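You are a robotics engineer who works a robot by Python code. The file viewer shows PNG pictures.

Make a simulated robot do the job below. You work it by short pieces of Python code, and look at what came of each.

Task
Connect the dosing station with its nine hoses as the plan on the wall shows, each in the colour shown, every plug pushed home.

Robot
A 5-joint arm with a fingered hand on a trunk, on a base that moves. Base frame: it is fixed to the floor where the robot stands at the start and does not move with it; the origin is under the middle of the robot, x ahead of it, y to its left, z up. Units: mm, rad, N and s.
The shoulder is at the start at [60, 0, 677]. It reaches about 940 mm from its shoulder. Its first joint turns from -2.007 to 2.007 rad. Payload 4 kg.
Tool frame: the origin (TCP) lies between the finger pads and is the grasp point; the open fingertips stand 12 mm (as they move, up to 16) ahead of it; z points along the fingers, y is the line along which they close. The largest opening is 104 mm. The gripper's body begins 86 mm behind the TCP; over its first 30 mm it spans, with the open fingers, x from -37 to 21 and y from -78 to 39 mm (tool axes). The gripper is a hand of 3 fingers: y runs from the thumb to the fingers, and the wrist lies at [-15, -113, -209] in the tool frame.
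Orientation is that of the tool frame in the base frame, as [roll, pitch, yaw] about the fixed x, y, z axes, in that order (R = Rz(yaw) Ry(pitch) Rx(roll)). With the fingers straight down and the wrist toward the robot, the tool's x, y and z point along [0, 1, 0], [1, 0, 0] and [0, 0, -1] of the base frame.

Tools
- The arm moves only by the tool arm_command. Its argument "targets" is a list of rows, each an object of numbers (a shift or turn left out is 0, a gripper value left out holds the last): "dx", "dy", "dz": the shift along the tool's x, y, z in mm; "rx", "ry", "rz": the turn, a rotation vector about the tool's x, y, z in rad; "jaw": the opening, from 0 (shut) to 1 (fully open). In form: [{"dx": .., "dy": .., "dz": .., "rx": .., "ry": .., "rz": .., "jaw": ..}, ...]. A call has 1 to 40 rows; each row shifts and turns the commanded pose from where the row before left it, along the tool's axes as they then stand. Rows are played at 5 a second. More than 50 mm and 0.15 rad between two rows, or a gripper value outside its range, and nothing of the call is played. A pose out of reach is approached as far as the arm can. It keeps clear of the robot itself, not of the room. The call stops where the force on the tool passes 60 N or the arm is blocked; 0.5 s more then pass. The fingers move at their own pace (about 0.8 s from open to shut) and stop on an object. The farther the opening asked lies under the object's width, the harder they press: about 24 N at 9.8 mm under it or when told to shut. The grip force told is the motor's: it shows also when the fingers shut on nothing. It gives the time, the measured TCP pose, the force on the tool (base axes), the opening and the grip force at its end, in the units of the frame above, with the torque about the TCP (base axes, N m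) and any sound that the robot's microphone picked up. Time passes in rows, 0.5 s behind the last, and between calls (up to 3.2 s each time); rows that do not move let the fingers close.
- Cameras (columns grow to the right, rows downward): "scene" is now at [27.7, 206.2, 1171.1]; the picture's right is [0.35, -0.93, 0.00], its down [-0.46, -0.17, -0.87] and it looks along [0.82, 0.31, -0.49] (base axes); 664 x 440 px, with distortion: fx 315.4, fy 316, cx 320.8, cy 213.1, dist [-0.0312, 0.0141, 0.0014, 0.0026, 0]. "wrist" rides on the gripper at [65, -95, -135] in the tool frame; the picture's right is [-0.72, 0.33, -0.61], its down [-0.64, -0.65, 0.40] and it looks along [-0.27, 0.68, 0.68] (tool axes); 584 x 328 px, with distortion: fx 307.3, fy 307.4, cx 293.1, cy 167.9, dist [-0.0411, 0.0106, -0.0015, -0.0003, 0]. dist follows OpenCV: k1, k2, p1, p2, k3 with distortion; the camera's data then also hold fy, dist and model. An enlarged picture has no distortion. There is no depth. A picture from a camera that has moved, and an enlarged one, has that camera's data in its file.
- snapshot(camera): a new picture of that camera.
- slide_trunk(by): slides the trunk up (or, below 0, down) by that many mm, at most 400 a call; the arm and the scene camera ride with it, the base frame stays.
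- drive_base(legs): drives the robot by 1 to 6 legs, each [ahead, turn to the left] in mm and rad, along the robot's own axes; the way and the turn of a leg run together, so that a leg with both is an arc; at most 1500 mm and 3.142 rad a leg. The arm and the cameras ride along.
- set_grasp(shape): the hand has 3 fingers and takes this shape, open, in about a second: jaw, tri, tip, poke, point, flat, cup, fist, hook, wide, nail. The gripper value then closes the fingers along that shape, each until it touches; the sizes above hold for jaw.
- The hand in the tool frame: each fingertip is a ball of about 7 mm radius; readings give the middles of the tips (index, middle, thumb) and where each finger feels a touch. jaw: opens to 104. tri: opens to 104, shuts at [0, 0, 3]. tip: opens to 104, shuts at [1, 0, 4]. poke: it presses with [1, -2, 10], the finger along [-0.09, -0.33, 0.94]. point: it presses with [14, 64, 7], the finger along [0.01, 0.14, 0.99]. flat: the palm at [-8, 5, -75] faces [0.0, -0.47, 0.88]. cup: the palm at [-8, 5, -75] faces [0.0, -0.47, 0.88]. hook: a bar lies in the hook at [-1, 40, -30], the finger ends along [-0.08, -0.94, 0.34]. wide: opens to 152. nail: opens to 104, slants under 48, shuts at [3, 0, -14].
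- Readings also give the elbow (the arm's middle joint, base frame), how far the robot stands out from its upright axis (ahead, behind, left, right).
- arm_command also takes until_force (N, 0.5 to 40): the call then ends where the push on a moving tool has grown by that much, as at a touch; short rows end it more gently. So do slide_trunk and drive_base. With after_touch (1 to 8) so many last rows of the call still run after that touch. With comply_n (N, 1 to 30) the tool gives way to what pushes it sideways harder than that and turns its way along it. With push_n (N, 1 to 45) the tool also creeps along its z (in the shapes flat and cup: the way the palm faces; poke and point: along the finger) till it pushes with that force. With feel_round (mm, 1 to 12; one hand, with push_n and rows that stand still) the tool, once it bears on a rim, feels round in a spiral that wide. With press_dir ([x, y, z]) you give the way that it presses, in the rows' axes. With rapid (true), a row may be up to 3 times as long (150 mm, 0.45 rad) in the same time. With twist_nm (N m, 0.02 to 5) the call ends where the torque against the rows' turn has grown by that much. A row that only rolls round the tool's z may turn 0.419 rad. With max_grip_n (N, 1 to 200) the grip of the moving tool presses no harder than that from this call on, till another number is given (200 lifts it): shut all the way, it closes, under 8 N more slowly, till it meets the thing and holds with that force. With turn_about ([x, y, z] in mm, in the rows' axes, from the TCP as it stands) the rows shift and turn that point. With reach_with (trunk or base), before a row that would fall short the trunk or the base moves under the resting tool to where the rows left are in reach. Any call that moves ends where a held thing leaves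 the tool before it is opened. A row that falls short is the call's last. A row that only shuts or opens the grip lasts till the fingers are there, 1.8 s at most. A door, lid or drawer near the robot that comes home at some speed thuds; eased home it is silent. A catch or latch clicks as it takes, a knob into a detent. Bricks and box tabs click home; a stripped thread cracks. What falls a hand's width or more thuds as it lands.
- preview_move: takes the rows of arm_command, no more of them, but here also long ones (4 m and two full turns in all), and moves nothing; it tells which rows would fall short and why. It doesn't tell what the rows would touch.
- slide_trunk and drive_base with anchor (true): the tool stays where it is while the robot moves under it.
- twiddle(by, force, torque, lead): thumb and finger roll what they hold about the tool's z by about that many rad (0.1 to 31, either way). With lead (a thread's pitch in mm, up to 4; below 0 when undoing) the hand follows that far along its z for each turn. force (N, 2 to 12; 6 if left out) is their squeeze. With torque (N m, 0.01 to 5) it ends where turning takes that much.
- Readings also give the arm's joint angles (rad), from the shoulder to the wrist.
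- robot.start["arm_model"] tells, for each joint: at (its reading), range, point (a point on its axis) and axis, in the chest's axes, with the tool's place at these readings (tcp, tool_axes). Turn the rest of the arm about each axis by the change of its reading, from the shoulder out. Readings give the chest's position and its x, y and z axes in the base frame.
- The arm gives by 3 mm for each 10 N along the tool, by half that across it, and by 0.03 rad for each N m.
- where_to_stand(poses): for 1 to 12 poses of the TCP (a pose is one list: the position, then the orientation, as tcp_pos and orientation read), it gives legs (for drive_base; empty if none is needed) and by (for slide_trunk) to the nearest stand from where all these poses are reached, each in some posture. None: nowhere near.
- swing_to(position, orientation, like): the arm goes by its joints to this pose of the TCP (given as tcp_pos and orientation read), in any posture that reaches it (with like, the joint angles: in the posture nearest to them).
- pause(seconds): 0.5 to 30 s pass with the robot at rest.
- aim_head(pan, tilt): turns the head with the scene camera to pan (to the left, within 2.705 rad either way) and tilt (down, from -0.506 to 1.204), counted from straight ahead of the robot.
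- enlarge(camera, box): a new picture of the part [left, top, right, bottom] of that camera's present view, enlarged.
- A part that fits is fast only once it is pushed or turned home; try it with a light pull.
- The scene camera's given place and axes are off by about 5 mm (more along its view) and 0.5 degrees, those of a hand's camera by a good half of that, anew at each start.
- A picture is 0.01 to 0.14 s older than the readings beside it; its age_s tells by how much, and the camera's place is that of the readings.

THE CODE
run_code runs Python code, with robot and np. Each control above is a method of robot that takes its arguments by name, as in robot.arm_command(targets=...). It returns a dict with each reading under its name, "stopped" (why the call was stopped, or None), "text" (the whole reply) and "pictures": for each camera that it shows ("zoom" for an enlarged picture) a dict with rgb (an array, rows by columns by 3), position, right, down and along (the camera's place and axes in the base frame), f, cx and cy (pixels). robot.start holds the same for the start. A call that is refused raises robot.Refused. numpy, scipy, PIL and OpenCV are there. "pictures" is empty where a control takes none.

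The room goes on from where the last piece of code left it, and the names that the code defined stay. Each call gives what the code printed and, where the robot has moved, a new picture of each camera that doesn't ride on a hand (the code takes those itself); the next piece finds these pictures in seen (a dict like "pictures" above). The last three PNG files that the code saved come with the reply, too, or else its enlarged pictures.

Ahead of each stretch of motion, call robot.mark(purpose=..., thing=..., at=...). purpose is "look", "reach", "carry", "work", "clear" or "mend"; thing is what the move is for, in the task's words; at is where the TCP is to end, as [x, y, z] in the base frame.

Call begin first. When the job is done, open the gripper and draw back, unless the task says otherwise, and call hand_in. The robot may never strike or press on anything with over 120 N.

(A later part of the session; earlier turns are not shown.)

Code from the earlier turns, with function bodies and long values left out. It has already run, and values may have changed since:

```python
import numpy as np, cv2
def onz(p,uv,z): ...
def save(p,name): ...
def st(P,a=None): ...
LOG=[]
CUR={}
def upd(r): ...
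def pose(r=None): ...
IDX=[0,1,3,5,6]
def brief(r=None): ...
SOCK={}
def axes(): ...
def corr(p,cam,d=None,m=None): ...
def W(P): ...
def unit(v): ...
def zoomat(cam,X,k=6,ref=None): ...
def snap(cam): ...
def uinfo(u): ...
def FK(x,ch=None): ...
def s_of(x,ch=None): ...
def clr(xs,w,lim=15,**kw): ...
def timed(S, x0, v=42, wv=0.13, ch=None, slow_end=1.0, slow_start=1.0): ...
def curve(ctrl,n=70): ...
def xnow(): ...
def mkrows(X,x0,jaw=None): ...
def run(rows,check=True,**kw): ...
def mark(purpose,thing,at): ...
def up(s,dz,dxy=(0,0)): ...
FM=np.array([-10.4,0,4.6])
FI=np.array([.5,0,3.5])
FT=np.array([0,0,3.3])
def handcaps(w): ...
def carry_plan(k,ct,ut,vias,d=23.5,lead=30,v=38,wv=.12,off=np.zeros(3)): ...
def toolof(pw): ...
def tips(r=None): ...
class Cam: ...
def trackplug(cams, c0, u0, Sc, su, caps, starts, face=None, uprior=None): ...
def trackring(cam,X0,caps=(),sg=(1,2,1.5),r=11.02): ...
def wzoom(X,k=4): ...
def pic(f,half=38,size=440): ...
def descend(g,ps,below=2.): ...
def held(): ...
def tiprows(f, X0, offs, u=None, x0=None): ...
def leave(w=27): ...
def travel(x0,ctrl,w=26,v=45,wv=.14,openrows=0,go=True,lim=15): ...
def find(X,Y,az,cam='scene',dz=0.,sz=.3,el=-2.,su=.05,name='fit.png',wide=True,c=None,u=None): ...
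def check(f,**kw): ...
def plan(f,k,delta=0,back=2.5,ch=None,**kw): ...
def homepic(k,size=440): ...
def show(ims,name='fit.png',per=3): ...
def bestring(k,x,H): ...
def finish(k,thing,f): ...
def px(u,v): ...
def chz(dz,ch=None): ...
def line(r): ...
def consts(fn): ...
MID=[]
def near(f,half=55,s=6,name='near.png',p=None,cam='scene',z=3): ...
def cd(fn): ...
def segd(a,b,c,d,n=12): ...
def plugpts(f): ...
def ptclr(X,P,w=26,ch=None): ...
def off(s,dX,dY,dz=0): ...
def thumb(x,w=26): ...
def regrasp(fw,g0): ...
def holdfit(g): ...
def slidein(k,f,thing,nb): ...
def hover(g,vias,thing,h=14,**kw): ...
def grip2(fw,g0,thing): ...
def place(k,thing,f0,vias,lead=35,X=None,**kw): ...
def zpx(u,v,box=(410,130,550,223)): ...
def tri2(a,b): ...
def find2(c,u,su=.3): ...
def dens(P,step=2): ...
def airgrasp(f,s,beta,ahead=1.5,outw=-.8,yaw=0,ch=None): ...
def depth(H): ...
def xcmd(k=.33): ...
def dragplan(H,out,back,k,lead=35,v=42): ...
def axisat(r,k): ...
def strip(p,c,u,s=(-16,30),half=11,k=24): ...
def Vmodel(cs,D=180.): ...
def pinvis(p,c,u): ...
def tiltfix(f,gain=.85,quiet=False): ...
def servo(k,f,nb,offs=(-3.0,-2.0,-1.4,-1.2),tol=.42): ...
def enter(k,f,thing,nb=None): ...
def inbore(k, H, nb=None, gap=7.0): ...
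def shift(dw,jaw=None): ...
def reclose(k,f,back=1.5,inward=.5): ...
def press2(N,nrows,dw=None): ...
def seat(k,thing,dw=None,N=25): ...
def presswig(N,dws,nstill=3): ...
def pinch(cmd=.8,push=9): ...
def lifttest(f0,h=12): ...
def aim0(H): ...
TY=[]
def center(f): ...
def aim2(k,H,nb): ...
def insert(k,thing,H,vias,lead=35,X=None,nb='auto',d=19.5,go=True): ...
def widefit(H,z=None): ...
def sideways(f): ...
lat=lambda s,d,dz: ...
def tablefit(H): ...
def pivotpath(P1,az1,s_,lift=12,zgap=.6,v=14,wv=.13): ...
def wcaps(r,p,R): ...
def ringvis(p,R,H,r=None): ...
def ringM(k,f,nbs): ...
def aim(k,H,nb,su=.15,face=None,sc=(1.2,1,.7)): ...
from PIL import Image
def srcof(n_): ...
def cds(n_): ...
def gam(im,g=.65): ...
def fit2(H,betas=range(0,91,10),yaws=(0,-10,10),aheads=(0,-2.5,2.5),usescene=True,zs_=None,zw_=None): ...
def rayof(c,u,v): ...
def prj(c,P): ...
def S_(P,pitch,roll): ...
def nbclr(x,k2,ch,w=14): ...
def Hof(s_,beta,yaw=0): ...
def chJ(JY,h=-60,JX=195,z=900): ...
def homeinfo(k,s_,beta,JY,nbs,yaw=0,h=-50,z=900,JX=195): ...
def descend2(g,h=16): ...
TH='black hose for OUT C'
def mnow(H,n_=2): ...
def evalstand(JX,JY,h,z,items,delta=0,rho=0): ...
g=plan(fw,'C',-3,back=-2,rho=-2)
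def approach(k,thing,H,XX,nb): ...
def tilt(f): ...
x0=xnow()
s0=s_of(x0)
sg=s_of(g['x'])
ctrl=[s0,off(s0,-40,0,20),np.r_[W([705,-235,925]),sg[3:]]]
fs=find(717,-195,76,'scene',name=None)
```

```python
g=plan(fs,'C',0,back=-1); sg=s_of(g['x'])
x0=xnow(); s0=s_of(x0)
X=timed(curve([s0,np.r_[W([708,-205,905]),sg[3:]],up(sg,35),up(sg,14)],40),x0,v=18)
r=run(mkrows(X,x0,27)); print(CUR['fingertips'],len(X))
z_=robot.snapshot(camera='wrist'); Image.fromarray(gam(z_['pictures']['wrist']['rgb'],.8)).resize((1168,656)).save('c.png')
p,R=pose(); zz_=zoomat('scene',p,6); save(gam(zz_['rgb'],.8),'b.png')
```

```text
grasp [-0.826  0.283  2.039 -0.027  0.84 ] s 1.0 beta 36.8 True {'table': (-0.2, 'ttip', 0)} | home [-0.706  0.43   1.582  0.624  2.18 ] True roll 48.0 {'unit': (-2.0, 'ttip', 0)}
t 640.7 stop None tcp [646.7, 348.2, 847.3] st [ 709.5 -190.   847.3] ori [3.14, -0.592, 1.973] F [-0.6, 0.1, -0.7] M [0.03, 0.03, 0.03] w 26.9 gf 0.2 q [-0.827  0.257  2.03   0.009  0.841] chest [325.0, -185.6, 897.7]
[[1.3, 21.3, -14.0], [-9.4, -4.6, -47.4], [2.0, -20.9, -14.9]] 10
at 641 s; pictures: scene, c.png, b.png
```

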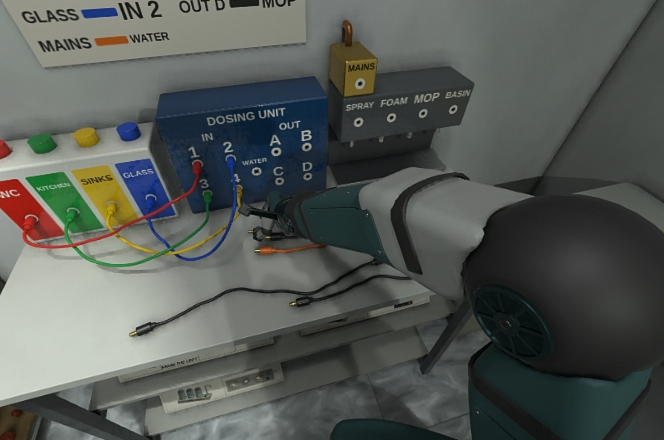

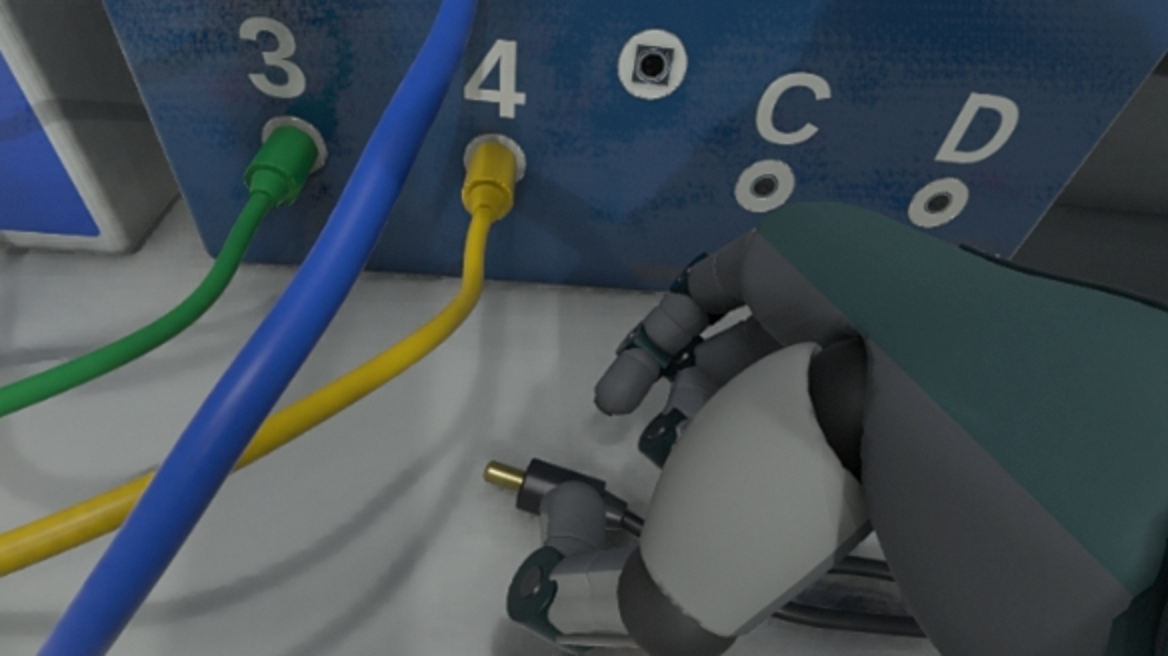

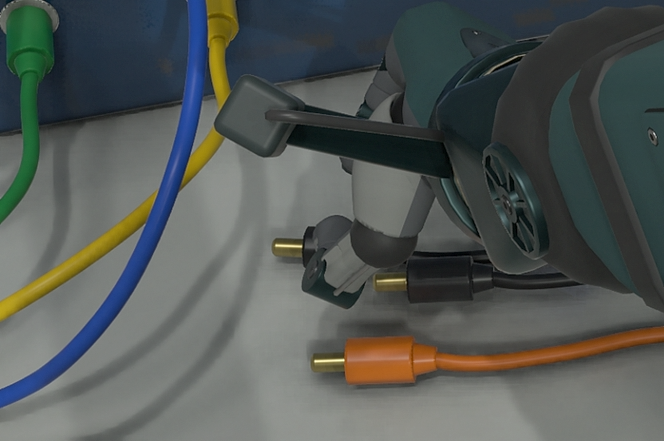

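```python
for L in LOG:
    if 110<L['t']<125 or 558<L['t']<565 or 450<L['t']<456 or 329<L['t']<333 or 232<L['t']<235 or 183<L['t']<188:
        print(L['t'],st(L['tcp_pos']).round(1),L['orientation'],'F',L['force'],'w',L['width'],L['gripper_force'],L['fingertips'],L.get('touch'))
print(cds('pinch'))
```

```text
111.4 [735.7  83.8 847.6] [3.139, -0.422, 2.135] F [0.6, -0.5, -1.0] w 25.5 0.0 [[-0.1, 19.8, 3.6], [-8.5, -4.4, -47.3], [0.3, -21.2, 3.1]] None
113.4 [735.2  85.2 832.7] [3.141, -0.422, 2.134] F [1.2, -0.4, 0.9] w 25.4 0.0 [[-0.1, 19.8, 3.6], [-8.5, -4.4, -47.3], [0.3, -21.2, 3.1]] [None, None, [-5.7, -22.8, 11.3]]
115.1 [736.1  85.4 831.7] [3.141, -0.422, 2.134] F [-0.9, 1.1, 3.5] w 16.2 24.2 [[2.8, 11.9, 2.6], [-8.0, -3.0, -57.0], [0.0, -12.8, 1.9]] [[2.1, 9.5, 2.9], None, [-0.2, -9.4, 3.1]]
118.8 [775.8  27.9 896.1] [-2.336, -0.265, 0.415] F [-0.1, 0.7, 0.5] w 15.2 23.9 [[0.5, 11.6, 2.8], [-8.0, -3.3, -58.5], [1.8, -13.0, 2.4]] [[1.4, 9.6, 2.8], None, [1.1, -8.3, 2.6]]
121.3 [790.2  29.7 897. ] [-2.297, -0.319, 0.4] F [2.2, 1.3, 1.3] w 15.2 24.7 [[0.5, 11.6, 2.8], [-8.0, -3.3, -58.5], [2.0, -12.9, 1.3]] [[1.2, 8.9, 2.9], None, [2.1, -8.5, 3.0]]
123.8 [792.4  28.9 895.7] [-2.303, -0.314, 0.401] F [-5.4, -5.0, 1.6] w 15.6 24.1 [[0.5, 11.6, 2.8], [-8.0, -3.3, -58.5], [-0.9, -12.5, 1.5]] [[1.1, 8.1, 1.8], None, [0.7, -8.2, 1.8]]
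184.1 [689.8 188.7 831.3] [3.141, -0.614, 1.881] F [0.2, -1.3, 2.6] w 8.6 24.1 [[0.7, 11.1, 5.1], [-8.5, -2.8, -48.3], [0.8, -16.1, 4.2]] [[-0.2, 7.4, 5.2], None, [-1.1, -11.9, 5.9]]
187.3 [774.3 107.  898.2] [-2.245, -0.482, 0.306] F [0.7, -0.3, 0.6] w 11.9 11.0 [[1.1, 10.4, 3.7], [-8.7, -1.6, -59.0], [2.5, -15.1, 3.0]] [[1.4, 7.5, 5.5], None, [1.9, -9.2, 4.4]]
232.1 [589.2 230.9 832.5] [3.134, -0.495, 2.131] F [0.7, -0.3, 0.9] w 28.7 0.0 [[-0.6, 21.0, 4.0], [-7.7, -3.3, -47.1], [0.5, -20.8, 3.0]] [None, None, [-6.5, -22.6, 10.5]]
233.8 [588.9 230.8 832.6] [3.134, -0.495, 2.131] F [-0.5, 1.0, 0.8] w 12.2 10.7 [[0.1, 12.9, 4.3], [-8.0, -2.4, -52.3], [0.9, -12.9, 3.2]] [[0.1, 8.7, 2.8], None, [0.5, -8.6, 4.0]]
329.5 [666.8 242.5 833.5] [3.141, -0.516, 2.019] F [-0.5, 0.1, -0.1] w 23.0 0.1 [[-0.7, 20.1, 4.5], [-8.8, -3.9, -46.7], [-0.5, -21.3, 3.6]] None
330.8 [666.3 241.4 832.6] [3.135, -0.52, 2.018] F [2.2, -3.0, 12.2] w 9.5 8.7 [[0.7, 12.1, 5.1], [-8.8, -3.9, -46.7], [1.2, -16.4, 5.1]] [[-2.9, 12.4, 8.9], None, [-2.9, -16.3, 10.2]]
331.3 [666.1 243.  831.5] [3.138, -0.518, 2.02] F [-0.3, 0.2, 6.8] w 12.0 24.3 [[0.9, 11.1, 4.5], [-7.9, -3.9, -49.6], [1.7, -14.3, 2.7]] [[-0.5, 8.3, 4.9], None, [1.4, -10.0, 4.0]]
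332.2 [665.  242.2 842.4] [3.14, -0.516, 2.019] F [-0.7, -1.1, -0.3] w 12.1 10.8 [[0.9, 11.1, 4.5], [-8.7, -3.9, -57.6], [1.3, -14.8, 3.2]] [[-0.2, 6.5, 3.9], None, [1.2, -10.0, 2.9]]
451.7 [630.1  -0.7 832.2] [-3.14, 0.255, 3.086] F [-1.0, 0.0, 0.6] w 26.4 0.0 [[-0.6, 21.0, 4.5], [-8.6, -4.0, -48.2], [0.0, -21.1, 3.8]] None
453.1 [631.9   0.1 833.2] [3.132, 0.257, 3.083] F [0.0, 2.9, 7.8] w 6.6 13.1 [[0.1, 14.6, 5.8], [-8.6, -4.0, -48.2], [0.1, -14.1, 4.2]] [[2.0, 17.3, 12.7], None, [-1.5, -7.4, 3.8]]
453.7 [631.9  -0.1 833.1] [3.132, 0.257, 3.083] F [1.4, 3.4, 7.4] w 5.3 24.1 [[0.4, 14.4, 5.1], [-7.9, -3.5, -51.0], [0.0, -11.3, 3.1]] [[1.5, 11.0, 6.2], None, [-0.2, -7.3, 2.8]]
454.6 [630.9  -0.9 843.7] [-3.14, 0.254, 3.084] F [-0.1, 0.5, 0.1] w 4.4 10.6 [[0.2, 13.7, 5.2], [-7.6, -2.3, -59.5], [-0.5, -13.2, 3.3]] [[1.0, 9.5, 5.4], None, [-1.5, -8.6, 3.8]]
559.0 [ 669.1 -493.7  832.6] [3.136, 0.357, 2.227] F [-0.4, -0.2, 2.4] w 27.8 0.0 [[-0.3, 20.0, 4.2], [-9.2, -3.9, -47.8], [-0.5, -20.4, 2.6]] [[2.9, 21.2, 11.5], None, [3.1, -23.9, 11.7]]
560.5 [ 671.2 -495.6  831.1] [3.128, 0.36, 2.222] F [3.4, -2.8, 11.2] w 20.1 24.2 [[4.1, 10.7, 1.3], [-8.7, -4.5, -57.8], [-2.1, -12.5, 0.8]] [[5.0, 8.6, 5.2], None, [-1.3, -8.6, 2.3]]
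564.2 [ 745.2 -707.   833.6] [3.138, 0.36, 2.036] F [-0.9, 1.7, 2.7] w 15.6 17.9 [[1.4, 12.5, 2.6], [-8.6, -1.6, -59.3], [-0.1, -14.6, 2.3]] [[1.7, 7.7, 3.4], None, [0.2, -9.3, 3.3]]
pinch: pose C0 unpack_seque =>p, R; R .T build_list0 (0, 0, -1) list_extend @ get_iter v swap build_list0 swap get_iter for_iter =>v; float v C1 list_append jump_backwar end_for =>dn; =>v; run dict C0 dict C0 dict cmd 104 / ('jaw',) C1 dict C0 build_list4 False push, dn 200 ('check', 'push_n', 'press_dir', 'max_grip_n') C5 =>r; r 'gripper_force' [] 15 bool(<) pop_jump_if_ upd robot .pause 0.5 ('seconds',) C1 C1 brief C0 tips C0 r return_value swap swap =>v; reraise
at 641 s; pictures: none, as the robot has not moved
```

```python
x0=xnow(); s0=s_of(x0)
mark('mend','black hose for OUT C, left plug',sg[:3])
X=timed(curve([s0,off(s0,0,-8,25),off(s0,-2,-28,42)],20),x0,v=25); run(mkrows(X,x0))
upd(robot.set_grasp(shape='tip'))
g=plan(fs,'C',5,back=-1,rho=-1); sg=s_of(g['x'])
x0=xnow(); s0=s_of(x0)
X=timed(curve([s0,up(sg,45),up(sg,14)],30),x0,v=12); r=run(mkrows(X,x0,26)); print(len(X),CUR['fingertips'])
fw=check(fs,name=None); g=plan(fw,'C',5,back=-1,rho=-1); show([fw['im']])
```

```text
t 642.4 stop None tcp [664.5, 326.3, 889.2] st [ 707.4 -218.1  889.2] ori [3.137, -0.588, 1.936] F [0.5, -0.4, 0.6] M [0.02, -0.04, -0.01] w 26.9 gf 0.2 q [-0.782  0.164  2.019  0.11   0.834] chest [325.0, -185.6, 897.7]
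grasp [-0.83   0.297  1.962  0.117  0.717] s 1.0 beta 30.0 True {'table': (0.3, 'ttip', 0)} | home [-0.7    0.475  1.474  0.776  2.078] True roll 45.0 {'unit': (-2.0, 'ttip', 0)}
t 645.4 stop None tcp [647.4, 347.4, 848.0] st [ 709.5 -191.   848. ] ori [-3.124, -0.474, 2.052] F [0.3, 0.4, -0.1] M [-0.01, -0.04, 0.01] w 24.3 gf 0.0 q [-0.829  0.272  1.953  0.148  0.717] chest [325.0, -185.6, 897.7]
9 [[0.3, 20.4, 4.0], [-9.4, -4.6, -47.4], [0.1, -21.3, 3.0]]
plug [ 710.5 -188.   829.7] az 70.6 el -2.0 [78] 1.0 shift [-0.2  1.3 -0. ]
grasp [-0.832  0.3    1.954  0.13   0.701] s 1.0 beta 28.3 True {'table': (0.3, 'ttip', 0)} | home [-0.699  0.488  1.445  0.814  2.054] True roll 44.0 {'unit': (-2.0, 'ttip', 0)}
at 645 s; pictures: scene, fit.png
```

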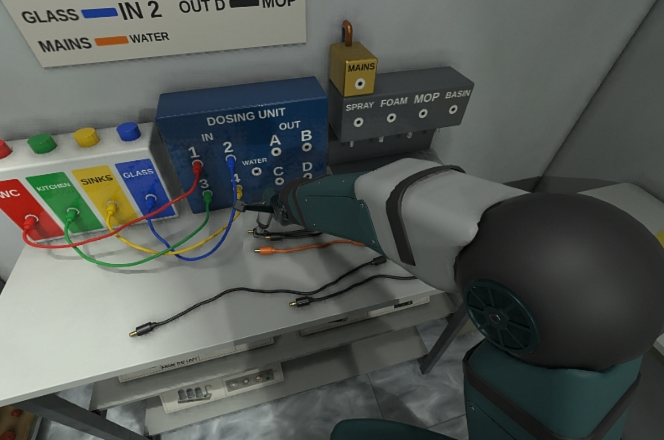

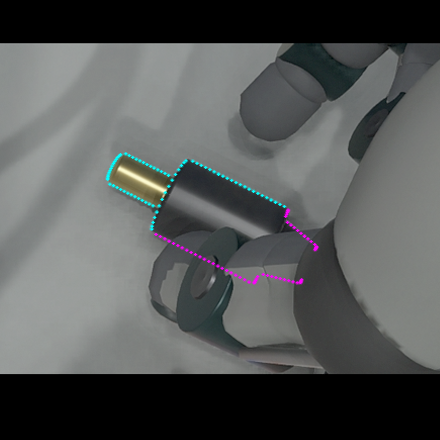

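```python
def pushdown(N,nrows=4):
    p,R=pose(); dn=[float(v) for v in R.T@[0,0,-1]]
    r=run([dict() for _ in range(nrows)],check=False,push_n=N,press_dir=dn); tips(); return r
g=plan(fw,'C',4,back=-1,rho=-1); g=regrasp(fw,g)
mark('reach',TH+', left plug',FK(g['x'])[0])
descend(g,fw['pose']); pinch(0.8,3); pushdown(13)
f0=tablefit(dict(ct=g['ct'],ut=g['ut']))
mark('carry',TH,SOCK['C']-30*axes()[0])
H1,m=lifttest(f0); tips()
for i in range(2):
    upd(robot.pause(seconds=.7)); print(CUR['t'],CUR['width'],CUR['gripper_force'],CUR.get('touch'),CUR['fingertips'])
show([f0['im'],H1['im']] if m<9 else [f0['im']])
```

```text
grasp [-0.832  0.297  1.965  0.112  0.725] s 1.0 beta 29.4 True {'table': (0.3, 'ttip', 0)} | home [-0.7    0.479  1.464  0.789  2.07 ] True roll 45.0 {'unit': (-2.0, 'ttip', 0)}
t 647.4 stop stopped in row 6: the force on the tool changed by as much as was asked; the commanded pose now lies on the row's line, as far along as the tool got tcp [645.7, 349.8, 833.4] st [ 709.9 -188.1  833.4] ori [-3.122, -0.477, 2.054] F [-1.1, -0.2, 0.2] M [0.03, 0.01, -0.03] w 27.8 gf 0.1 q [-0.834  0.298  1.967  0.11   0.723] chest [325.0, -185.6, 897.7]
  > touch: [[-5.2, 21.1, 11.1], -, -]
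   at touch [-0.   0.5 -0.1]
t 649.3 stop None tcp [643.9, 348.9, 831.8] st [ 707.9 -187.5  831.8] ori [-3.122, -0.477, 2.053] F [0.4, 0.0, 1.2] M [-0.04, 0.01, -0.02] w 10.4 gf 23.3 q [-0.834  0.298  1.969  0.108  0.723] chest [324.9, -185.7, 897.7]
  > mean force: [0.37, -0.08, 3.0]
  > touch: [[0.9, 7.7, 4.3], -, [-0.1, -9.3, 2.7]]
   tips [0.9, 11.4, 3.9] [0.0, -14.2, 3.2] mid [-9.5, -3.1, -50.5]
t 650.3 stop None tcp [644.0, 349.1, 831.8] st [ 708.1 -187.4  831.8] ori [-3.125, -0.48, 2.054] F [1.3, -1.7, 12.7] M [-0.04, 0.08, 0.04] w 10.2 gf 23.9 q [-0.834  0.3    1.97   0.099  0.723] chest [323.6, -186.0, 899.4]
  > mean force: [-0.02, -1.37, 10.07]
  > touch: [[-0.6, 8.0, 6.1], -, [-1.1, -11.8, 4.9]]
   tips [0.9, 11.4, 3.9] [0.0, -14.2, 3.2] mid [-8.6, -1.8, -57.6]
plug [ 707.8 -188.2  829.7] az 72.8 el -2.8 [82] 1.0 shift [-0.5 -1.6  0. ]
   ct [-0.2 -1.8  0.8] beta 30.1 yaw 1.9 ahead 1.8 outward -1.94
t 651.2 stop None tcp [645.5, 349.8, 840.6] st [ 709.7 -188.   840.6] ori [-3.123, -0.476, 2.051] F [-0.3, -0.8, -1.0] M [-0.02, 0.04, -0.01] w 11.6 gf 10.0 q [-0.834  0.286  1.955  0.134  0.723] chest [326.0, -185.6, 898.0]
  > touch: [[1.2, 7.6, 4.2], -, [1.5, -8.9, 3.2]]
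in hand [-0.13 -1.9   0.84] beta 29.4 yaw 2.3 az 72.5 el -2.3 inl [80] 1.00
   pin 12.68 (q 0.25 0.22) cos fit 0.067 by pin 0.078
   m [ 0.8 -0.7] axis-tp -1.97 gf 10.0
   tips [2.1, 12.0, 3.8] [0.0, -14.2, 3.2] mid [-8.9, -1.0, -59.4]
652.4 10.8 10.6 [[1.1, 8.0, 4.6], None, [-0.1, -9.5, 3.6]] [[0.9, 11.9, 3.7], [-9.6, -1.9, -59.2], [0.0, -14.2, 3.2]]
653.1 10.8 10.5 [[0.4, 8.8, 4.1], None, [0.0, -9.3, 2.3]] [[0.9, 11.9, 3.7], [-9.6, -1.9, -59.2], [0.0, -14.2, 3.2]]
at 653 s; pictures: scene, fit.png
```

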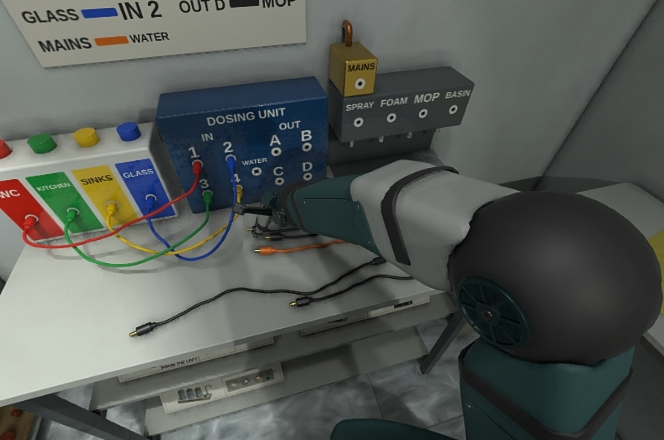

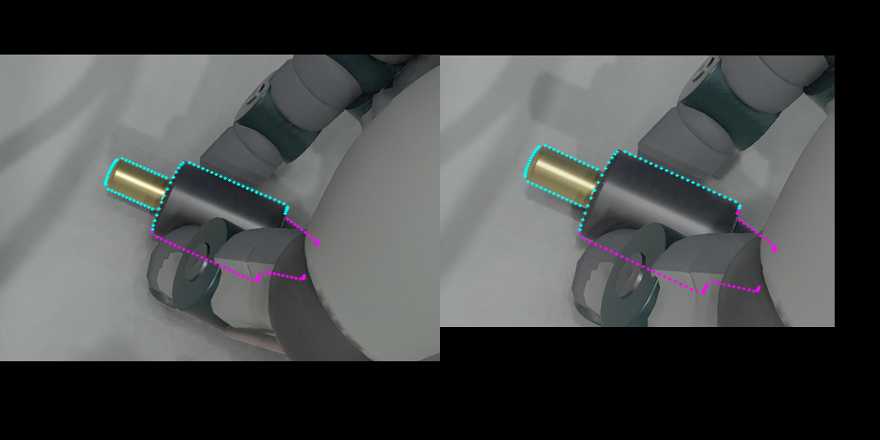

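```python
def turnH(H,db,dy):
    ut=H['ut']; s_=np.sign(ut[0]); b=np.arctan2(ut[2],abs(ut[0]))+np.radians(db); y=np.arcsin(ut[1])+np.radians(dy)
    u2=np.array([s_*np.cos(b)*np.cos(y),np.sin(y),np.sin(b)*np.cos(y)]); return dict(ct=H['ct'].copy(),ut=u2)
def tryin(k,f,thing,nb,tries=4):
    n=axes()[0]; mark('work',thing,SOCK[k]-14*n)
    for i in range(tries):
        if not held() or f['frac']<.65: print('LOST OR BAD FIT'); return f,False
        e=f['err']; lat_=np.hypot(*e[1:]); ta=tilt(f)
        if ta>7 or lat_>5:      # one full correction first
            u=unit(.75*n+.25*f['u']); run(tiprows(f,f['ring']['X'],(min(e[0],-2.5),),u=u),check=False)
            f=aim2(k,f,nb); MID.append(f); continue
        u=f['u'] if ta<4 else unit(.45*n+.55*f['u'])
        o0=min(max(e[0],-3.),-1.8)
        offs=[o0]+([-1.4] if lat_>1 or ta>=4 else [])+[-.3,.9,2.2,3.8,6,8.5]
        r=run(tiprows(f,f['ring']['X'],offs,u=u),check=False,until_force=3.5)
        if not held(): print('LOST'); return f,False
        f=aim(k,f,nb,face=f['ring']['X'],sc=(1.2,1,.6),su=.07); center(f); MID.append(f); print('   after entry',f['err'].round(1),uinfo(f['u']))
        if f['err'][0]>2.4 and f['frac']>.65: return f,True
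    return f,False
def doit(k,thing,H,vias,nb,ff=(2.5,-4),N=25,lead=20,v=34):
    del TY[:]; center(H); Hf=turnH(H,*ff)
    XX=carry_plan(k,Hf['ct'],Hf['ut'],vias,d=17.5,lead=lead,v=v,wv=.14)
    assert min([v_[0] for v_ in clr(XX[1][2:],14,20).values()]+[20])>2
    f=approach(k,thing,Hf,XX,nb)
    f,ok=tryin(k,f,thing,nb)
    if ok: ok=seat(k,thing,None,N=N)
    return f,ok
f,ok=doit('C',TH,H1,[((705,-195,880),.1),((700,-245,897),.7)],['C','D','A'])
print(ok); show([pic(q_) for q_ in MID[-2:]]+([homepic('C')] if ok else []))
```

```text
rows 16 lim True path {'table': (12.5, 'ttip', 0), 'unit': (18.6, 'ttip', 15)} pin gap 4.3 home {'unit': (1.1, 'ttip', 0)} roll 46.0 q [-0.706  0.457  1.513  0.744  2.134]
t 656.5 stop None tcp [748.4, 343.4, 882.6] st [ 780.2 -263.2  882.6] ori [-2.255, -0.356, 0.31] F [-1.1, 0.6, -0.7] M [0.0, 0.02, 0.03] w 10.7 gf 10.8 q [-0.709  0.405  1.593  0.717  2.142] chest [326.1, -185.5, 898.0]
  > touch: [[-0.2, 7.9, 4.4], -, [0.2, -9.1, 3.1]]
in hand [-0.6  -0.85  1.91] beta 34.9 yaw -1.6 az 1.7 el -2.0 inl [74] 0.97
   rings [('C', 56, [-0.7, 1.1, -0.8]), ('D', 90, [-0.8, 1.1, -0.8]), ('A', 86, [-0.5, 1.4, -1.0])] -> [-0.8  1.1 -0.4]
   pin 11.58 (q 0.10 0.25) cos fit 0.114 by pin 0.185
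   -> az 1.7 el -2.0 slid 0.2 tip-ring [-5.7 -0.1 -0.3] m 0.5
t 660.3 stop stopped in row 5: the force on the tool changed by as much as was asked; the commanded pose now lies on the row's line, as far along as the tool got tcp [753.6, 349.3, 882.9] st [ 788.1 -262.4  882.9] ori [-2.254, -0.358, 0.308] F [-1.5, -0.7, 0.1] M [0.02, 0.0, 0.02] w 10.9 gf 14.1 q [-0.709  0.422  1.564  0.726  2.14 ] chest [325.9, -185.7, 898.0]
  > touch: [[0.4, 7.9, 3.7], -, [0.4, -8.0, 2.6]]
in hand [-0.48 -0.12  1.94] beta 38.2 yaw -4.4 az 6.1 el -2.2 inl [58] 1.00
   rings [('C', 46, [-1.1, -0.1, 0.2]), ('D', 89, [-1.2, -0.1, -0.3]), ('A', 87, [-1.0, 0.1, -0.2])] -> [-1.1 -0.1  0. ]
   after entry [ 1.   2.2 -0. ] az 6.1 el -2.2
t 662.5 stop stopped in row 8: the force on the tool changed by as much as was asked; the commanded pose now lies on the row's line, as far along as the tool got tcp [756.7, 351.6, 882.9] st [ 791.9 -262.9  882.9] ori [-2.223, -0.357, 0.247] F [0.4, -0.6, 0.0] M [0.01, -0.02, 0.06] w 10.8 gf 19.1 q [-0.709  0.422  1.573  0.702  2.196] chest [326.1, -185.5, 898.0]
  > touch: [[0.4, 8.2, 4.5], -, [1.5, -9.0, 3.0]]
in hand [-0.   -0.37  2.17] beta 38.7 yaw -3.5 az 3.1 el -2.3 inl [41] 1.00
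   rings [('C', 41, [-0.1, 0.9, -0.7]), ('D', 90, [-0.4, 0.6, 0.1]), ('A', 86, [-0.3, 0.9, 0.2])] -> [-0.4  0.7  0.4]
   after entry [ 5.4 -0.   0.2] az 3.1 el -2.3
t 664.1 stop None tcp [766.2, 359.0, 884.2] st [ 803.9 -264.   884.2] ori [-2.227, -0.356, 0.249] F [-8.5, -11.0, 4.5] M [-0.03, -0.01, 0.03] w 9.8 gf 23.8 q [-0.703  0.463  1.508  0.731  2.19 ] chest [323.3, -185.7, 899.3]
  > mean force: [-5.51, -8.16, 1.32]
  > touch: [[0.0, 9.1, 6.1], -, [-4.2, -8.5, 3.5]]
   tips [1.2, 11.3, 4.5] [-4.1, -11.9, 2.0] mid [-9.5, -3.2, -58.7]
t 665.1 stop None tcp [766.5, 359.2, 883.8] st [ 804.2 -264.1  883.8] ori [-2.235, -0.347, 0.251] F [-16.2, -19.3, 4.2] M [-0.21, 0.23, -0.07] w 10.2 gf 24.0 q [-0.703  0.473  1.491  0.75   2.192] chest [323.1, -188.6, 898.9]
  > mean force: [-14.69, -16.9, 4.36]
  > touch: [[0.9, 11.1, 8.5], -, [-3.8, -8.1, 3.7]]
  > heard: snap
   tips [1.0, 11.1, 4.5] [-3.2, -12.7, 2.2] mid [-9.5, -3.2, -58.7]
t 666.5 stop None tcp [765.0, 357.8, 883.1] st [ 802.2 -264.1  883.1] ori [-2.222, -0.361, 0.244] F [5.6, 3.5, 3.5] M [0.03, -0.03, -0.01] w 10.2 gf 24.3 q [-0.705  0.449  1.532  0.71   2.194] chest [326.3, -185.0, 898.6]
  > mean force: [1.19, -0.89, 2.39]
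  > touch: [[0.3, 8.0, 3.4], -, [-2.6, -8.2, 3.0]]
   tips [1.0, 11.1, 4.5] [-2.9, -12.9, 1.9] mid [-9.5, -3.2, -58.7]
    pull 6.5
t 669.1 stop None tcp [765.7, 358.9, 883.3] st [ 803.5 -263.8  883.3] ori [-2.222, -0.361, 0.247] F [-0.7, -0.4, 0.6] M [0.02, -0.01, 0.01] w 27.8 gf 0.0 q [-0.703  0.45   1.529  0.712  2.192] chest [325.8, -185.1, 898.6]
  > mean force: [0.37, -0.17, 0.56]
  > touch: [-, -, [1.8, -24.7, 12.3]]
True
at 669 s; pictures: scene, fit.png
```

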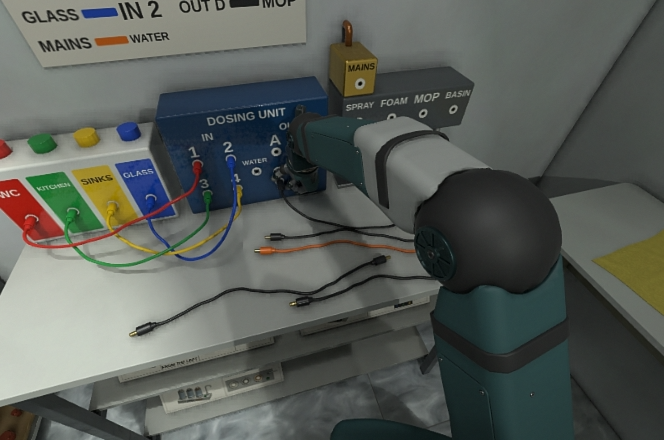

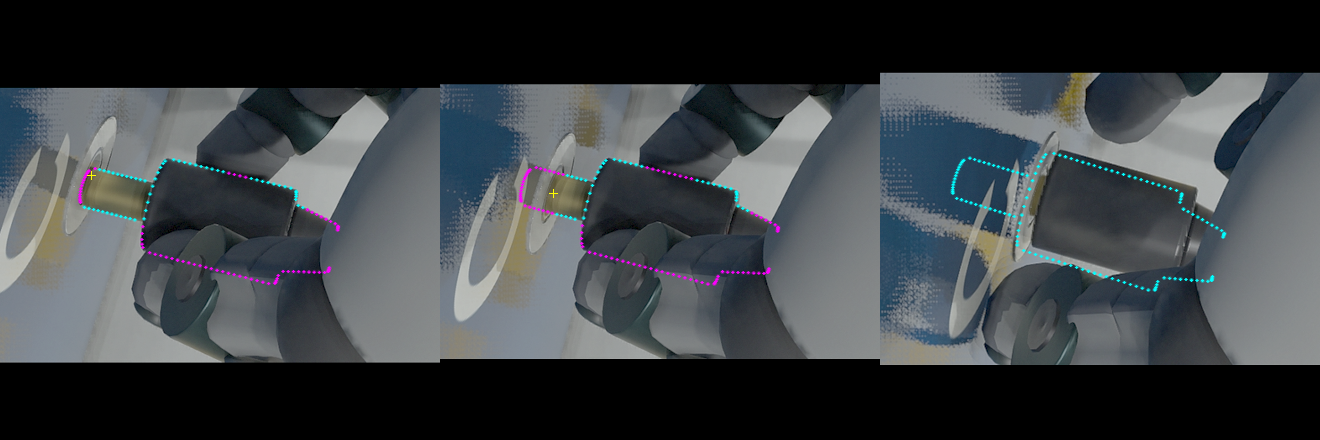

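```python
def gapof(k,cam='wrist',size=440,z=None):
    n=axes()[0]; c=SOCK[k]-11.8*n
    z=z or (wzoom(c+6*n,5) if cam=='wrist' else zoomat('scene',c+6*n,6)); C=Cam(corr(z,cam)); caps=[]
    if cam=='wrist': caps=wcaps(CUR,*toolof(z))
    ff=trackplug([C],c-n,n,np.diag([1/2.,1/.8,1/.8])@np.array(axes()),.03,caps,[(c-d_*n,n) for d_ in (0,1.5,3)],face=SOCK[k])
    rg=trackring(C,SOCK[k],caps+[(c-20*n,c+11*n,8.8)])
    print(k,'gap to SOCK %.1f'%(-(ff['c']+11.8*n-SOCK[k])@n),'to ring %.1f'%(-(ff['c']+11.8*n-rg['X'])@n),ff['inl'],round(ff['frac'],2),'ring',st(rg['X']-SOCK[k]).round(1),rg['n'],rg['of'])
    return gam(z['rgb'],.7)
ims=[gapof('C')]
for k_ in ('C','4','3','2'): ims.append(gapof(k_,'scene'))
Image.fromarray(ims[0]).resize((1168,654)).save('a.png')
im=Image.new('RGB',(1328,882))
for i,q_ in enumerate(ims[1:]): im.paste(Image.fromarray(q_),((i%2)*664,(i//2)*441))
im.save('b.png')
```

```text
C gap to SOCK 2.4 to ring 1.3 [40] 1.0 ring [-1.1 -0.3 -1. ] 33 45
C gap to SOCK 1.8 to ring 1.8 [90] 0.78 ring [ 0.  -0.   0.4] 40 63
4 gap to SOCK -0.1 to ring -0.1 [59] 0.58 ring [-0.  -0.2  0.5] 52 63
3 gap to SOCK 0.8 to ring 1.0 [111] 0.96 ring [ 0.2 -0.3  0.4] 63 63
2 gap to SOCK 1.3 to ring 1.4 [104] 0.9 ring [ 0.1 -0.2  0.4] 63 63
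at 669 s; pictures: a.png, b.png
```

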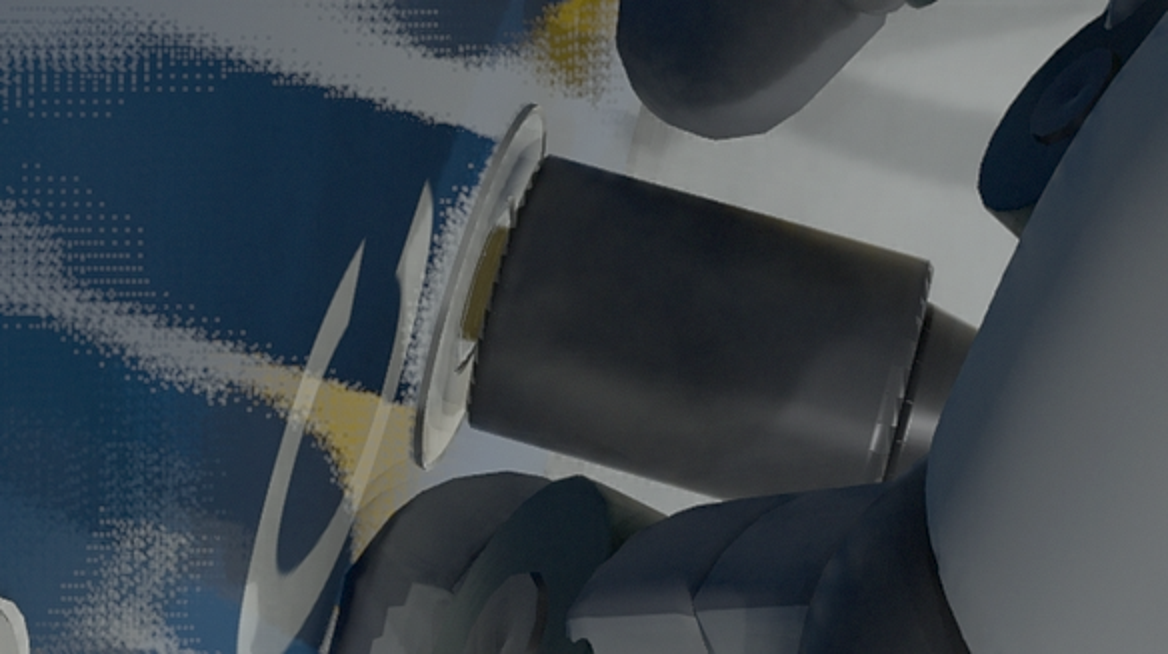

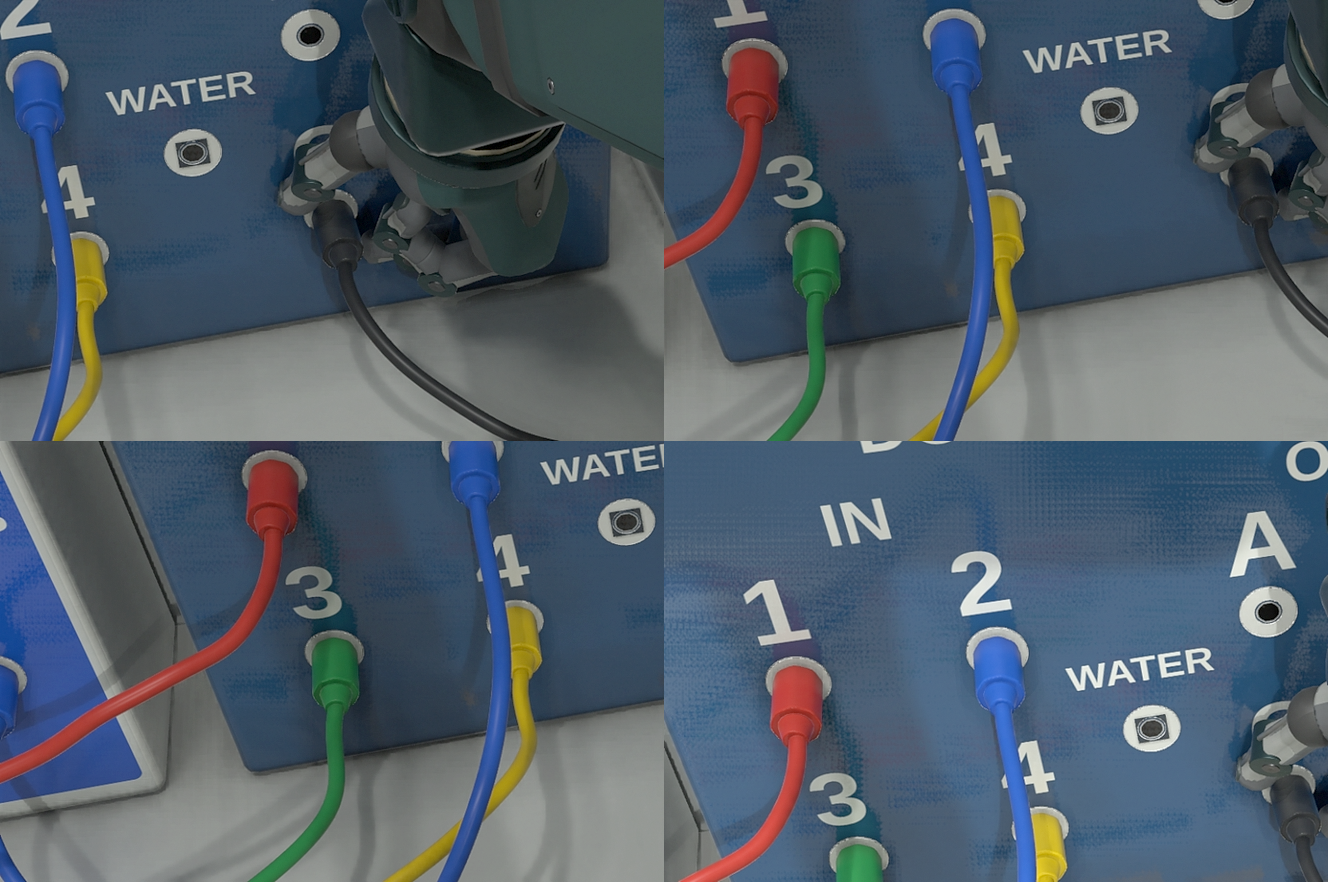

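```python
sp=corr(snap('scene'),'scene')
def hosept(u,v,z,p=None): return st(onz(p or sp,(u,v),z))
HC=[hosept(*a_) for a_ in ((282,187,881),(284,197,879),(291,207,872),(302,215,862),(320,222,847),(345,228,832))]; print(np.round(HC))
fs=find(697,-226,72,'scene',name=None)
def dens_(P,n_=6):
    P=np.array(P,float); return np.vstack([P[i]+(P[i+1]-P[i])*t for i in range(len(P)-1) for t in np.linspace(0,1,n_,endpoint=False)]+[P[-1]])
def hoseclr(x,HP,w=26,ch=None):
    p,R=FK(x,ch); P=dens_(HP); o=[]
    for n_,a_,b_,r_ in handcaps(w):
        A_=st(p+R@a_); B_=st(p+R@b_); d_=B_-A_; t=np.clip((P-A_)@d_/max(d_@d_,1e-9),0,1); o.append((round(float(np.linalg.norm(P-A_-t[:,None]*d_,axis=1).min()-r_-3),1),n_))
    return sorted(o)[:3]
for dl in (0,3):
    g=plan(fs,'D',dl,back=-1,rho=-1); print(hoseclr(g['x'],HC))
show([fs['im'],near(fs,half=50,s=4.4)])
```

```text
[[ 788. -262.  881.]
 [ 755. -261.  879.]
 [ 726. -271.  872.]
 [ 705. -291.  862.]
 [ 687. -328.  847.]
 [ 667. -382.  832.]]
plug [ 693.2 -224.7  829.7] az 75.1 el 2.1 [62] 0.45 shift [-3.8  1.3 -0. ]
grasp [-0.781  0.236  2.032  0.138  0.642] s 1.0 beta 21.6 True {'table': (0.3, 'ttip', 0)} | home [-0.584  0.527  1.352  0.965  1.849] True roll 40.0 {'unit': (-19.5, 'cam', 0)}
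[(5.8, 'm1'), (10.4, 'prox'), (15.5, 'mid')]
grasp [-0.784  0.244  2.005  0.18   0.575] s 1.0 beta 18.7 True {'table': (0.2, 'ttip', 0)} | home [-0.583  0.556  1.295  1.032  1.815] True roll 39.0 {'unit': (-27.4, 'cam', 0)}
[(7.4, 'm1'), (13.7, 'prox'), (18.0, 'm2')]
at 669 s; pictures: fit.png
```

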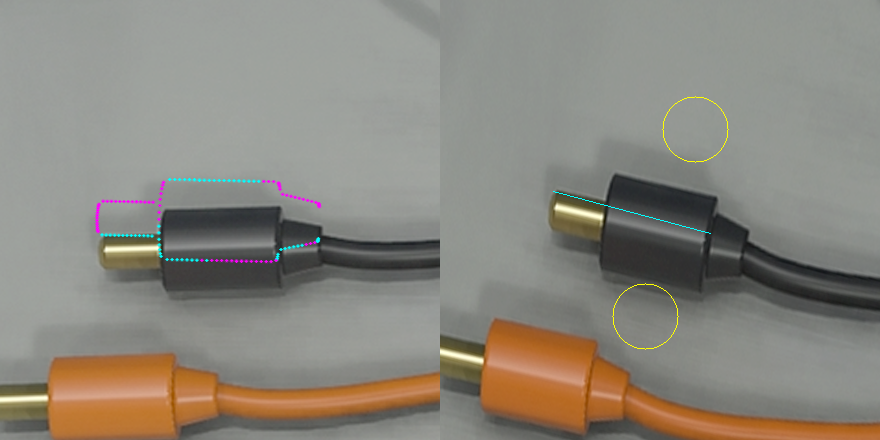

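```python
fs=find(687,-223,73,'scene',name=None); TH='black hose for OUT D'
for dl in (0,-3):
    g=plan(fs,'D',dl,back=-1,rho=-1); print(hoseclr(g['x'],HC))
show([fs['im'],near(fs,half=50,s=4.4)])
```

```text
plug [ 685.8 -223.9  829.7] az 75.1 el -2.4 [137] 0.99 shift [-1.2 -0.9  0. ]
grasp [-0.785  0.218  2.058  0.128  0.648] s 1.0 beta 26.4 True {'table': (0.3, 'ttip', 0)} | home [-0.586  0.482  1.442  0.853  1.908] True roll 41.0 {'unit': (-6.0, 'cam', 0)}
[(11.5, 'm1'), (13.5, 'prox'), (17.5, 'mid')]
grasp [-0.783  0.21   2.088  0.078  0.718] s 1.0 beta 29.6 True {'table': (0.3, 'ttip', 0)} | home [-0.588  0.457  1.496  0.783  1.949] True roll 42.0 {'unit': (-2.0, 'ttip', 0)}
[(10.2, 'prox'), (10.9, 'm1'), (14.9, 'mid')]
at 669 s; pictures: fit.png
```

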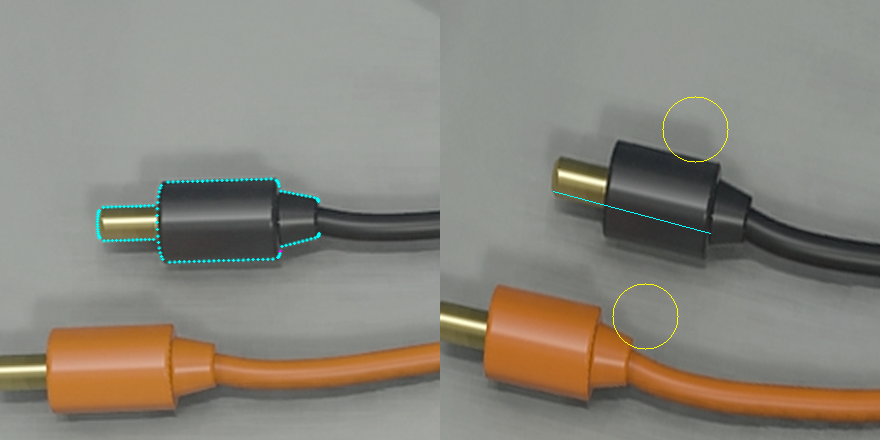

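```python
g=plan(fs,'D',-2,back=1.5,rho=-1)
x0,s0,s1=leave(); sg=s_of(g['x']); print(st(s1[:3]-s0[:3]).round())
ctrl=[s0,s1,np.r_[W([730,-255,955]),s0[3:]+.4*(sg-s0)[3:]],up(sg,62,(0,8)),up(sg,14)]
X=travel(x0,ctrl,go=False); print(min(hoseclr(x,HC)[0] for x in X[2:]))
mark('reach',TH+', left plug',sg[:3]); travel(x0,ctrl,lim=0)
fw=check(fs,name=None); g=plan(fw,'D',-2,back=1.5,rho=-1); show([fw['im'],near(fw,half=40,s=5.5)])
```

```text
grasp [-0.78   0.21   2.081  0.098  0.689] s 1.0 beta 28.2 True {'table': (0.3, 'ttip', 0)} | home [-0.587  0.46   1.485  0.808  1.932] True roll 42.0 {'unit': (0.5, 'ttip', 0)}
[-14. -27.  26.]
rows 16 lim True {'unit': (-0.2, 'ttip', 0), 'plug C': (3.3, 'ttip', 0), 'table': (14.3, 'ttip', 15)}
(10.5, 'prox')
rows 16 lim True {'unit': (-0.2, 'ttip', 0)}
t 672.8 stop None tcp [651.5, 301.0, 847.1] st [ 680.6 -227.6  847.1] ori [-3.119, -0.447, 2.023] F [-0.2, 0.4, 0.4] M [0.03, -0.04, -0.03] w 26.5 gf 0.2 q [-0.78   0.18   2.072  0.14   0.688] chest [325.9, -185.1, 898.6]
plug [ 686.6 -223.3  829.7] az 74.9 el -3.5 [98] 0.94 shift [0.8 0.6 0. ]
grasp [-0.781  0.211  2.08   0.095  0.695] s 1.0 beta 29.6 True {'table': (0.3, 'ttip', 0)} | home [-0.588  0.449  1.508  0.777  1.95 ] True roll 42.0 {'unit': (0.5, 'ttip', 0)}
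at 673 s; pictures: scene, fit.png
```

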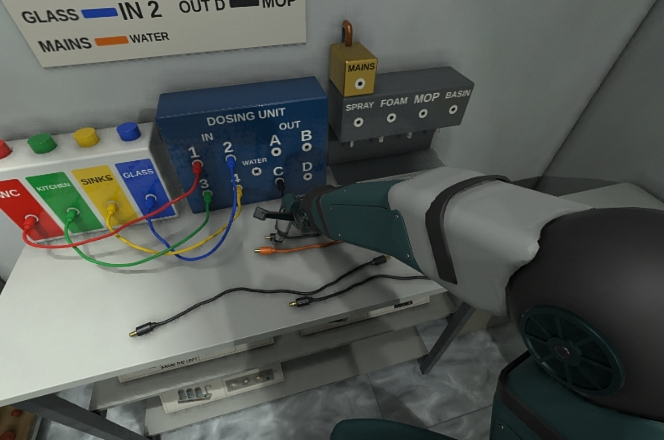

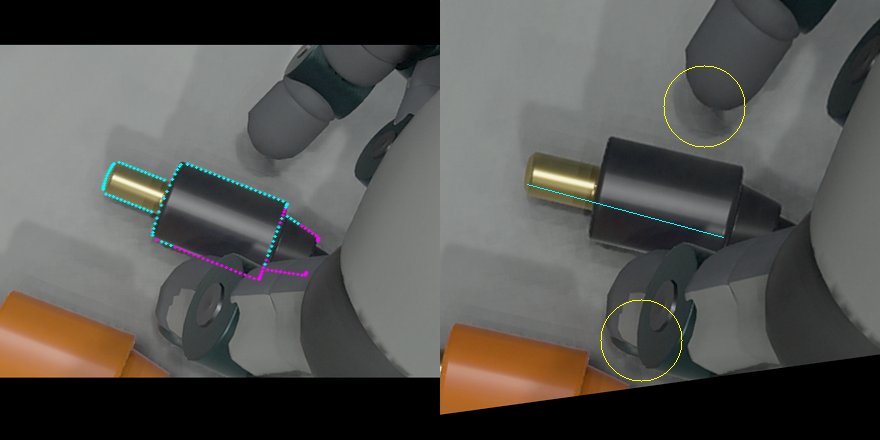

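```python
def take(fw,g,thing,k):
    g=regrasp(fw,g); mark('reach',thing,FK(g['x'])[0])
    descend(g,fw['pose']); pinch(0.8,3); pushdown(13,3)
    f0=tablefit(dict(ct=g['ct'],ut=g['ut']))
    mark('carry',thing,SOCK[k]-30*axes()[0])
    H1,m=lifttest(f0); return f0,H1,m
f0,H1,m=take(fw,g,TH,'D'); ims=[f0['im']]; ok=False
if m<9 and CUR['width']<12.6 and H1['frac']>.7:
    f,ok=doit('D',TH,H1,[((680,-226,900),.08),((690,-285,935),.5),((722,-328,905),.92)],['D','B'],ff=(3,-3))
    ims+=[pic(q_) for q_ in MID[-1:]]+([homepic('D')] if ok else [])
print(ok); show(ims)
```

```text
t 674.5 stop None tcp [651.9, 304.7, 831.7] st [ 683.5 -225.2  831.7] ori [-3.12, -0.452, 2.02] F [-0.2, -0.3, 1.2] M [0.03, -0.03, 0.02] w 26.4 gf 0.2 q [-0.784  0.211  2.082  0.094  0.696] chest [325.9, -185.1, 898.7]
  > touch: [[-5.6, 21.1, 10.8], -, -]
   at touch [-1.7  1.  -1.8]
t 675.8 stop None tcp [653.3, 304.6, 833.0] st [ 684.4 -226.2  833. ] ori [-3.123, -0.457, 2.021] F [-0.2, 0.4, 2.5] M [-0.01, -0.03, -0.02] w 11.8 gf 24.2 q [-0.782  0.211  2.084  0.091  0.695] chest [325.9, -185.1, 898.6]
  > mean force: [0.63, 0.31, 3.19]
  > touch: [[-0.9, 9.6, 5.9], -, [-0.4, -9.4, 5.0]]
   tips [0.5, 12.6, 3.2] [-0.5, -13.8, 2.5] mid [-8.7, -3.7, -48.3]
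t 676.9 stop None tcp [651.2, 304.1, 831.4] st [ 682.5 -225.1  831.4] ori [-3.128, -0.46, 2.023] F [0.0, -1.4, 13.9] M [-0.01, 0.08, 0.05] w 10.7 gf 23.6 q [-0.784  0.215  2.086  0.08   0.696] chest [324.0, -186.6, 899.7]
  > mean force: [-0.32, -1.37, 10.59]
  > touch: [[0.3, 8.7, 5.1], -, [-0.8, -9.5, 5.1]]
   tips [1.4, 11.8, 3.7] [0.4, -12.4, 3.1] mid [-8.2, -3.6, -57.7]
plug [ 682.6 -223.6  829.7] az 76.3 el -3.2 [89] 0.97 shift [-0.8 -1.5  0. ]
   ct [ 1.9 -0.7  2.1] beta 29.3 yaw -3.3 ahead -0.6 outward -1.86
t 677.8 stop None tcp [652.2, 304.1, 843.4] st [ 683.3 -225.8  843.4] ori [-3.124, -0.456, 2.023] F [0.2, 0.1, 0.5] M [-0.04, 0.03, -0.02] w 10.1 gf 10.8 q [-0.782  0.19   2.077  0.119  0.695] chest [324.3, -184.9, 899.0]
  > touch: [[-0.1, 8.8, 5.4], -, [0.4, -8.2, 4.4]]
in hand [ 1.71 -1.22  2.04] beta 28.6 yaw -0.9 az 73.8 el -2.7 inl [91] 1.00
   pin 12.80 (q 0.25 0.21) cos fit 0.040 by pin 0.065
   m [1.5 1.1] axis-tp -1.83 gf 10.8
rows 16 lim True path {'table': (16.2, 'ttip', 0)} pin gap 4.3 home {'unit': (2.8, 'ttip', 0)} roll 44.0 q [-0.592  0.438  1.534  0.762  2.04 ]
t 681.7 stop None tcp [795.8, 296.4, 878.9] st [ 782.5 -329.9  878.9] ori [-2.302, -0.362, 0.304] F [-0.4, 0.8, 0.1] M [0.0, -0.01, 0.04] w 10.7 gf 11.1 q [-0.595  0.393  1.609  0.731  2.04 ] chest [324.4, -184.8, 899.0]
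  > touch: [[0.8, 8.1, 4.5], -, [0.4, -7.4, 4.5]]
in hand [ 1.1  -1.26  3.3 ] beta 32.3 yaw -2.1 az -0.9 el -0.5 inl [84] 0.99
   rings [('D', 49, [-1.1, -0.2, -0.8]), ('B', 85, [-1.4, -0.4, 0.6])] -> [-1.2 -0.3  0.1]
   pin 12.62 (q 0.10 0.25) cos fit 0.082 by pin 0.085
   -> az -0.9 el -0.5 slid 0.7 tip-ring [-3.4  1.  -2.1] m 0.6
t 685.4 stop stopped in row 7: the force on the tool changed by as much as was asked; the commanded pose now lies on the row's line, as far along as the tool got tcp [800.6, 296.2, 882.4] st [ 785.9 -333.3  882.4] ori [-2.302, -0.364, 0.305] F [-1.8, -1.7, 0.2] M [0.0, -0.02, 0.03] w 11.3 gf 15.2 q [-0.593  0.401  1.587  0.745  2.037] chest [324.2, -185.0, 899.0]
  > touch: [[-0.4, 7.8, 5.3], -, [-0.5, -7.6, 4.3]]
in hand [ 0.08 -1.64  3.54] beta 35.7 yaw -4.8 az 3.4 el -1.0 inl [62] 0.97
   rings [('D', 35, [-1.7, -0.1, -0.3]), ('B', 86, [-1.5, 0.2, -1.3])] -> [-1.6  0.  -0.8]
   after entry [0.4 2.6 0.4] az 3.4 el -1.0
t 686.5 stop stopped in row 3: the held thing left the tool; the commanded pose is now the measured one tcp [800.1, 295.6, 882.9] st [ 785.1 -333.4  882.9] ori [-2.304, -0.364, 0.304] F [-0.4, -0.1, 1.3] M [0.02, -0.02, -0.04] w 0.0 gf 7.0 q [-0.592  0.394  1.593  0.744  2.035] chest [324.3, -184.9, 899.0]
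  > stopped in row 3: the held thing left the tool; the commanded pose is now the measured one
LOST
False
at 687 s; pictures: scene, fit.png
```

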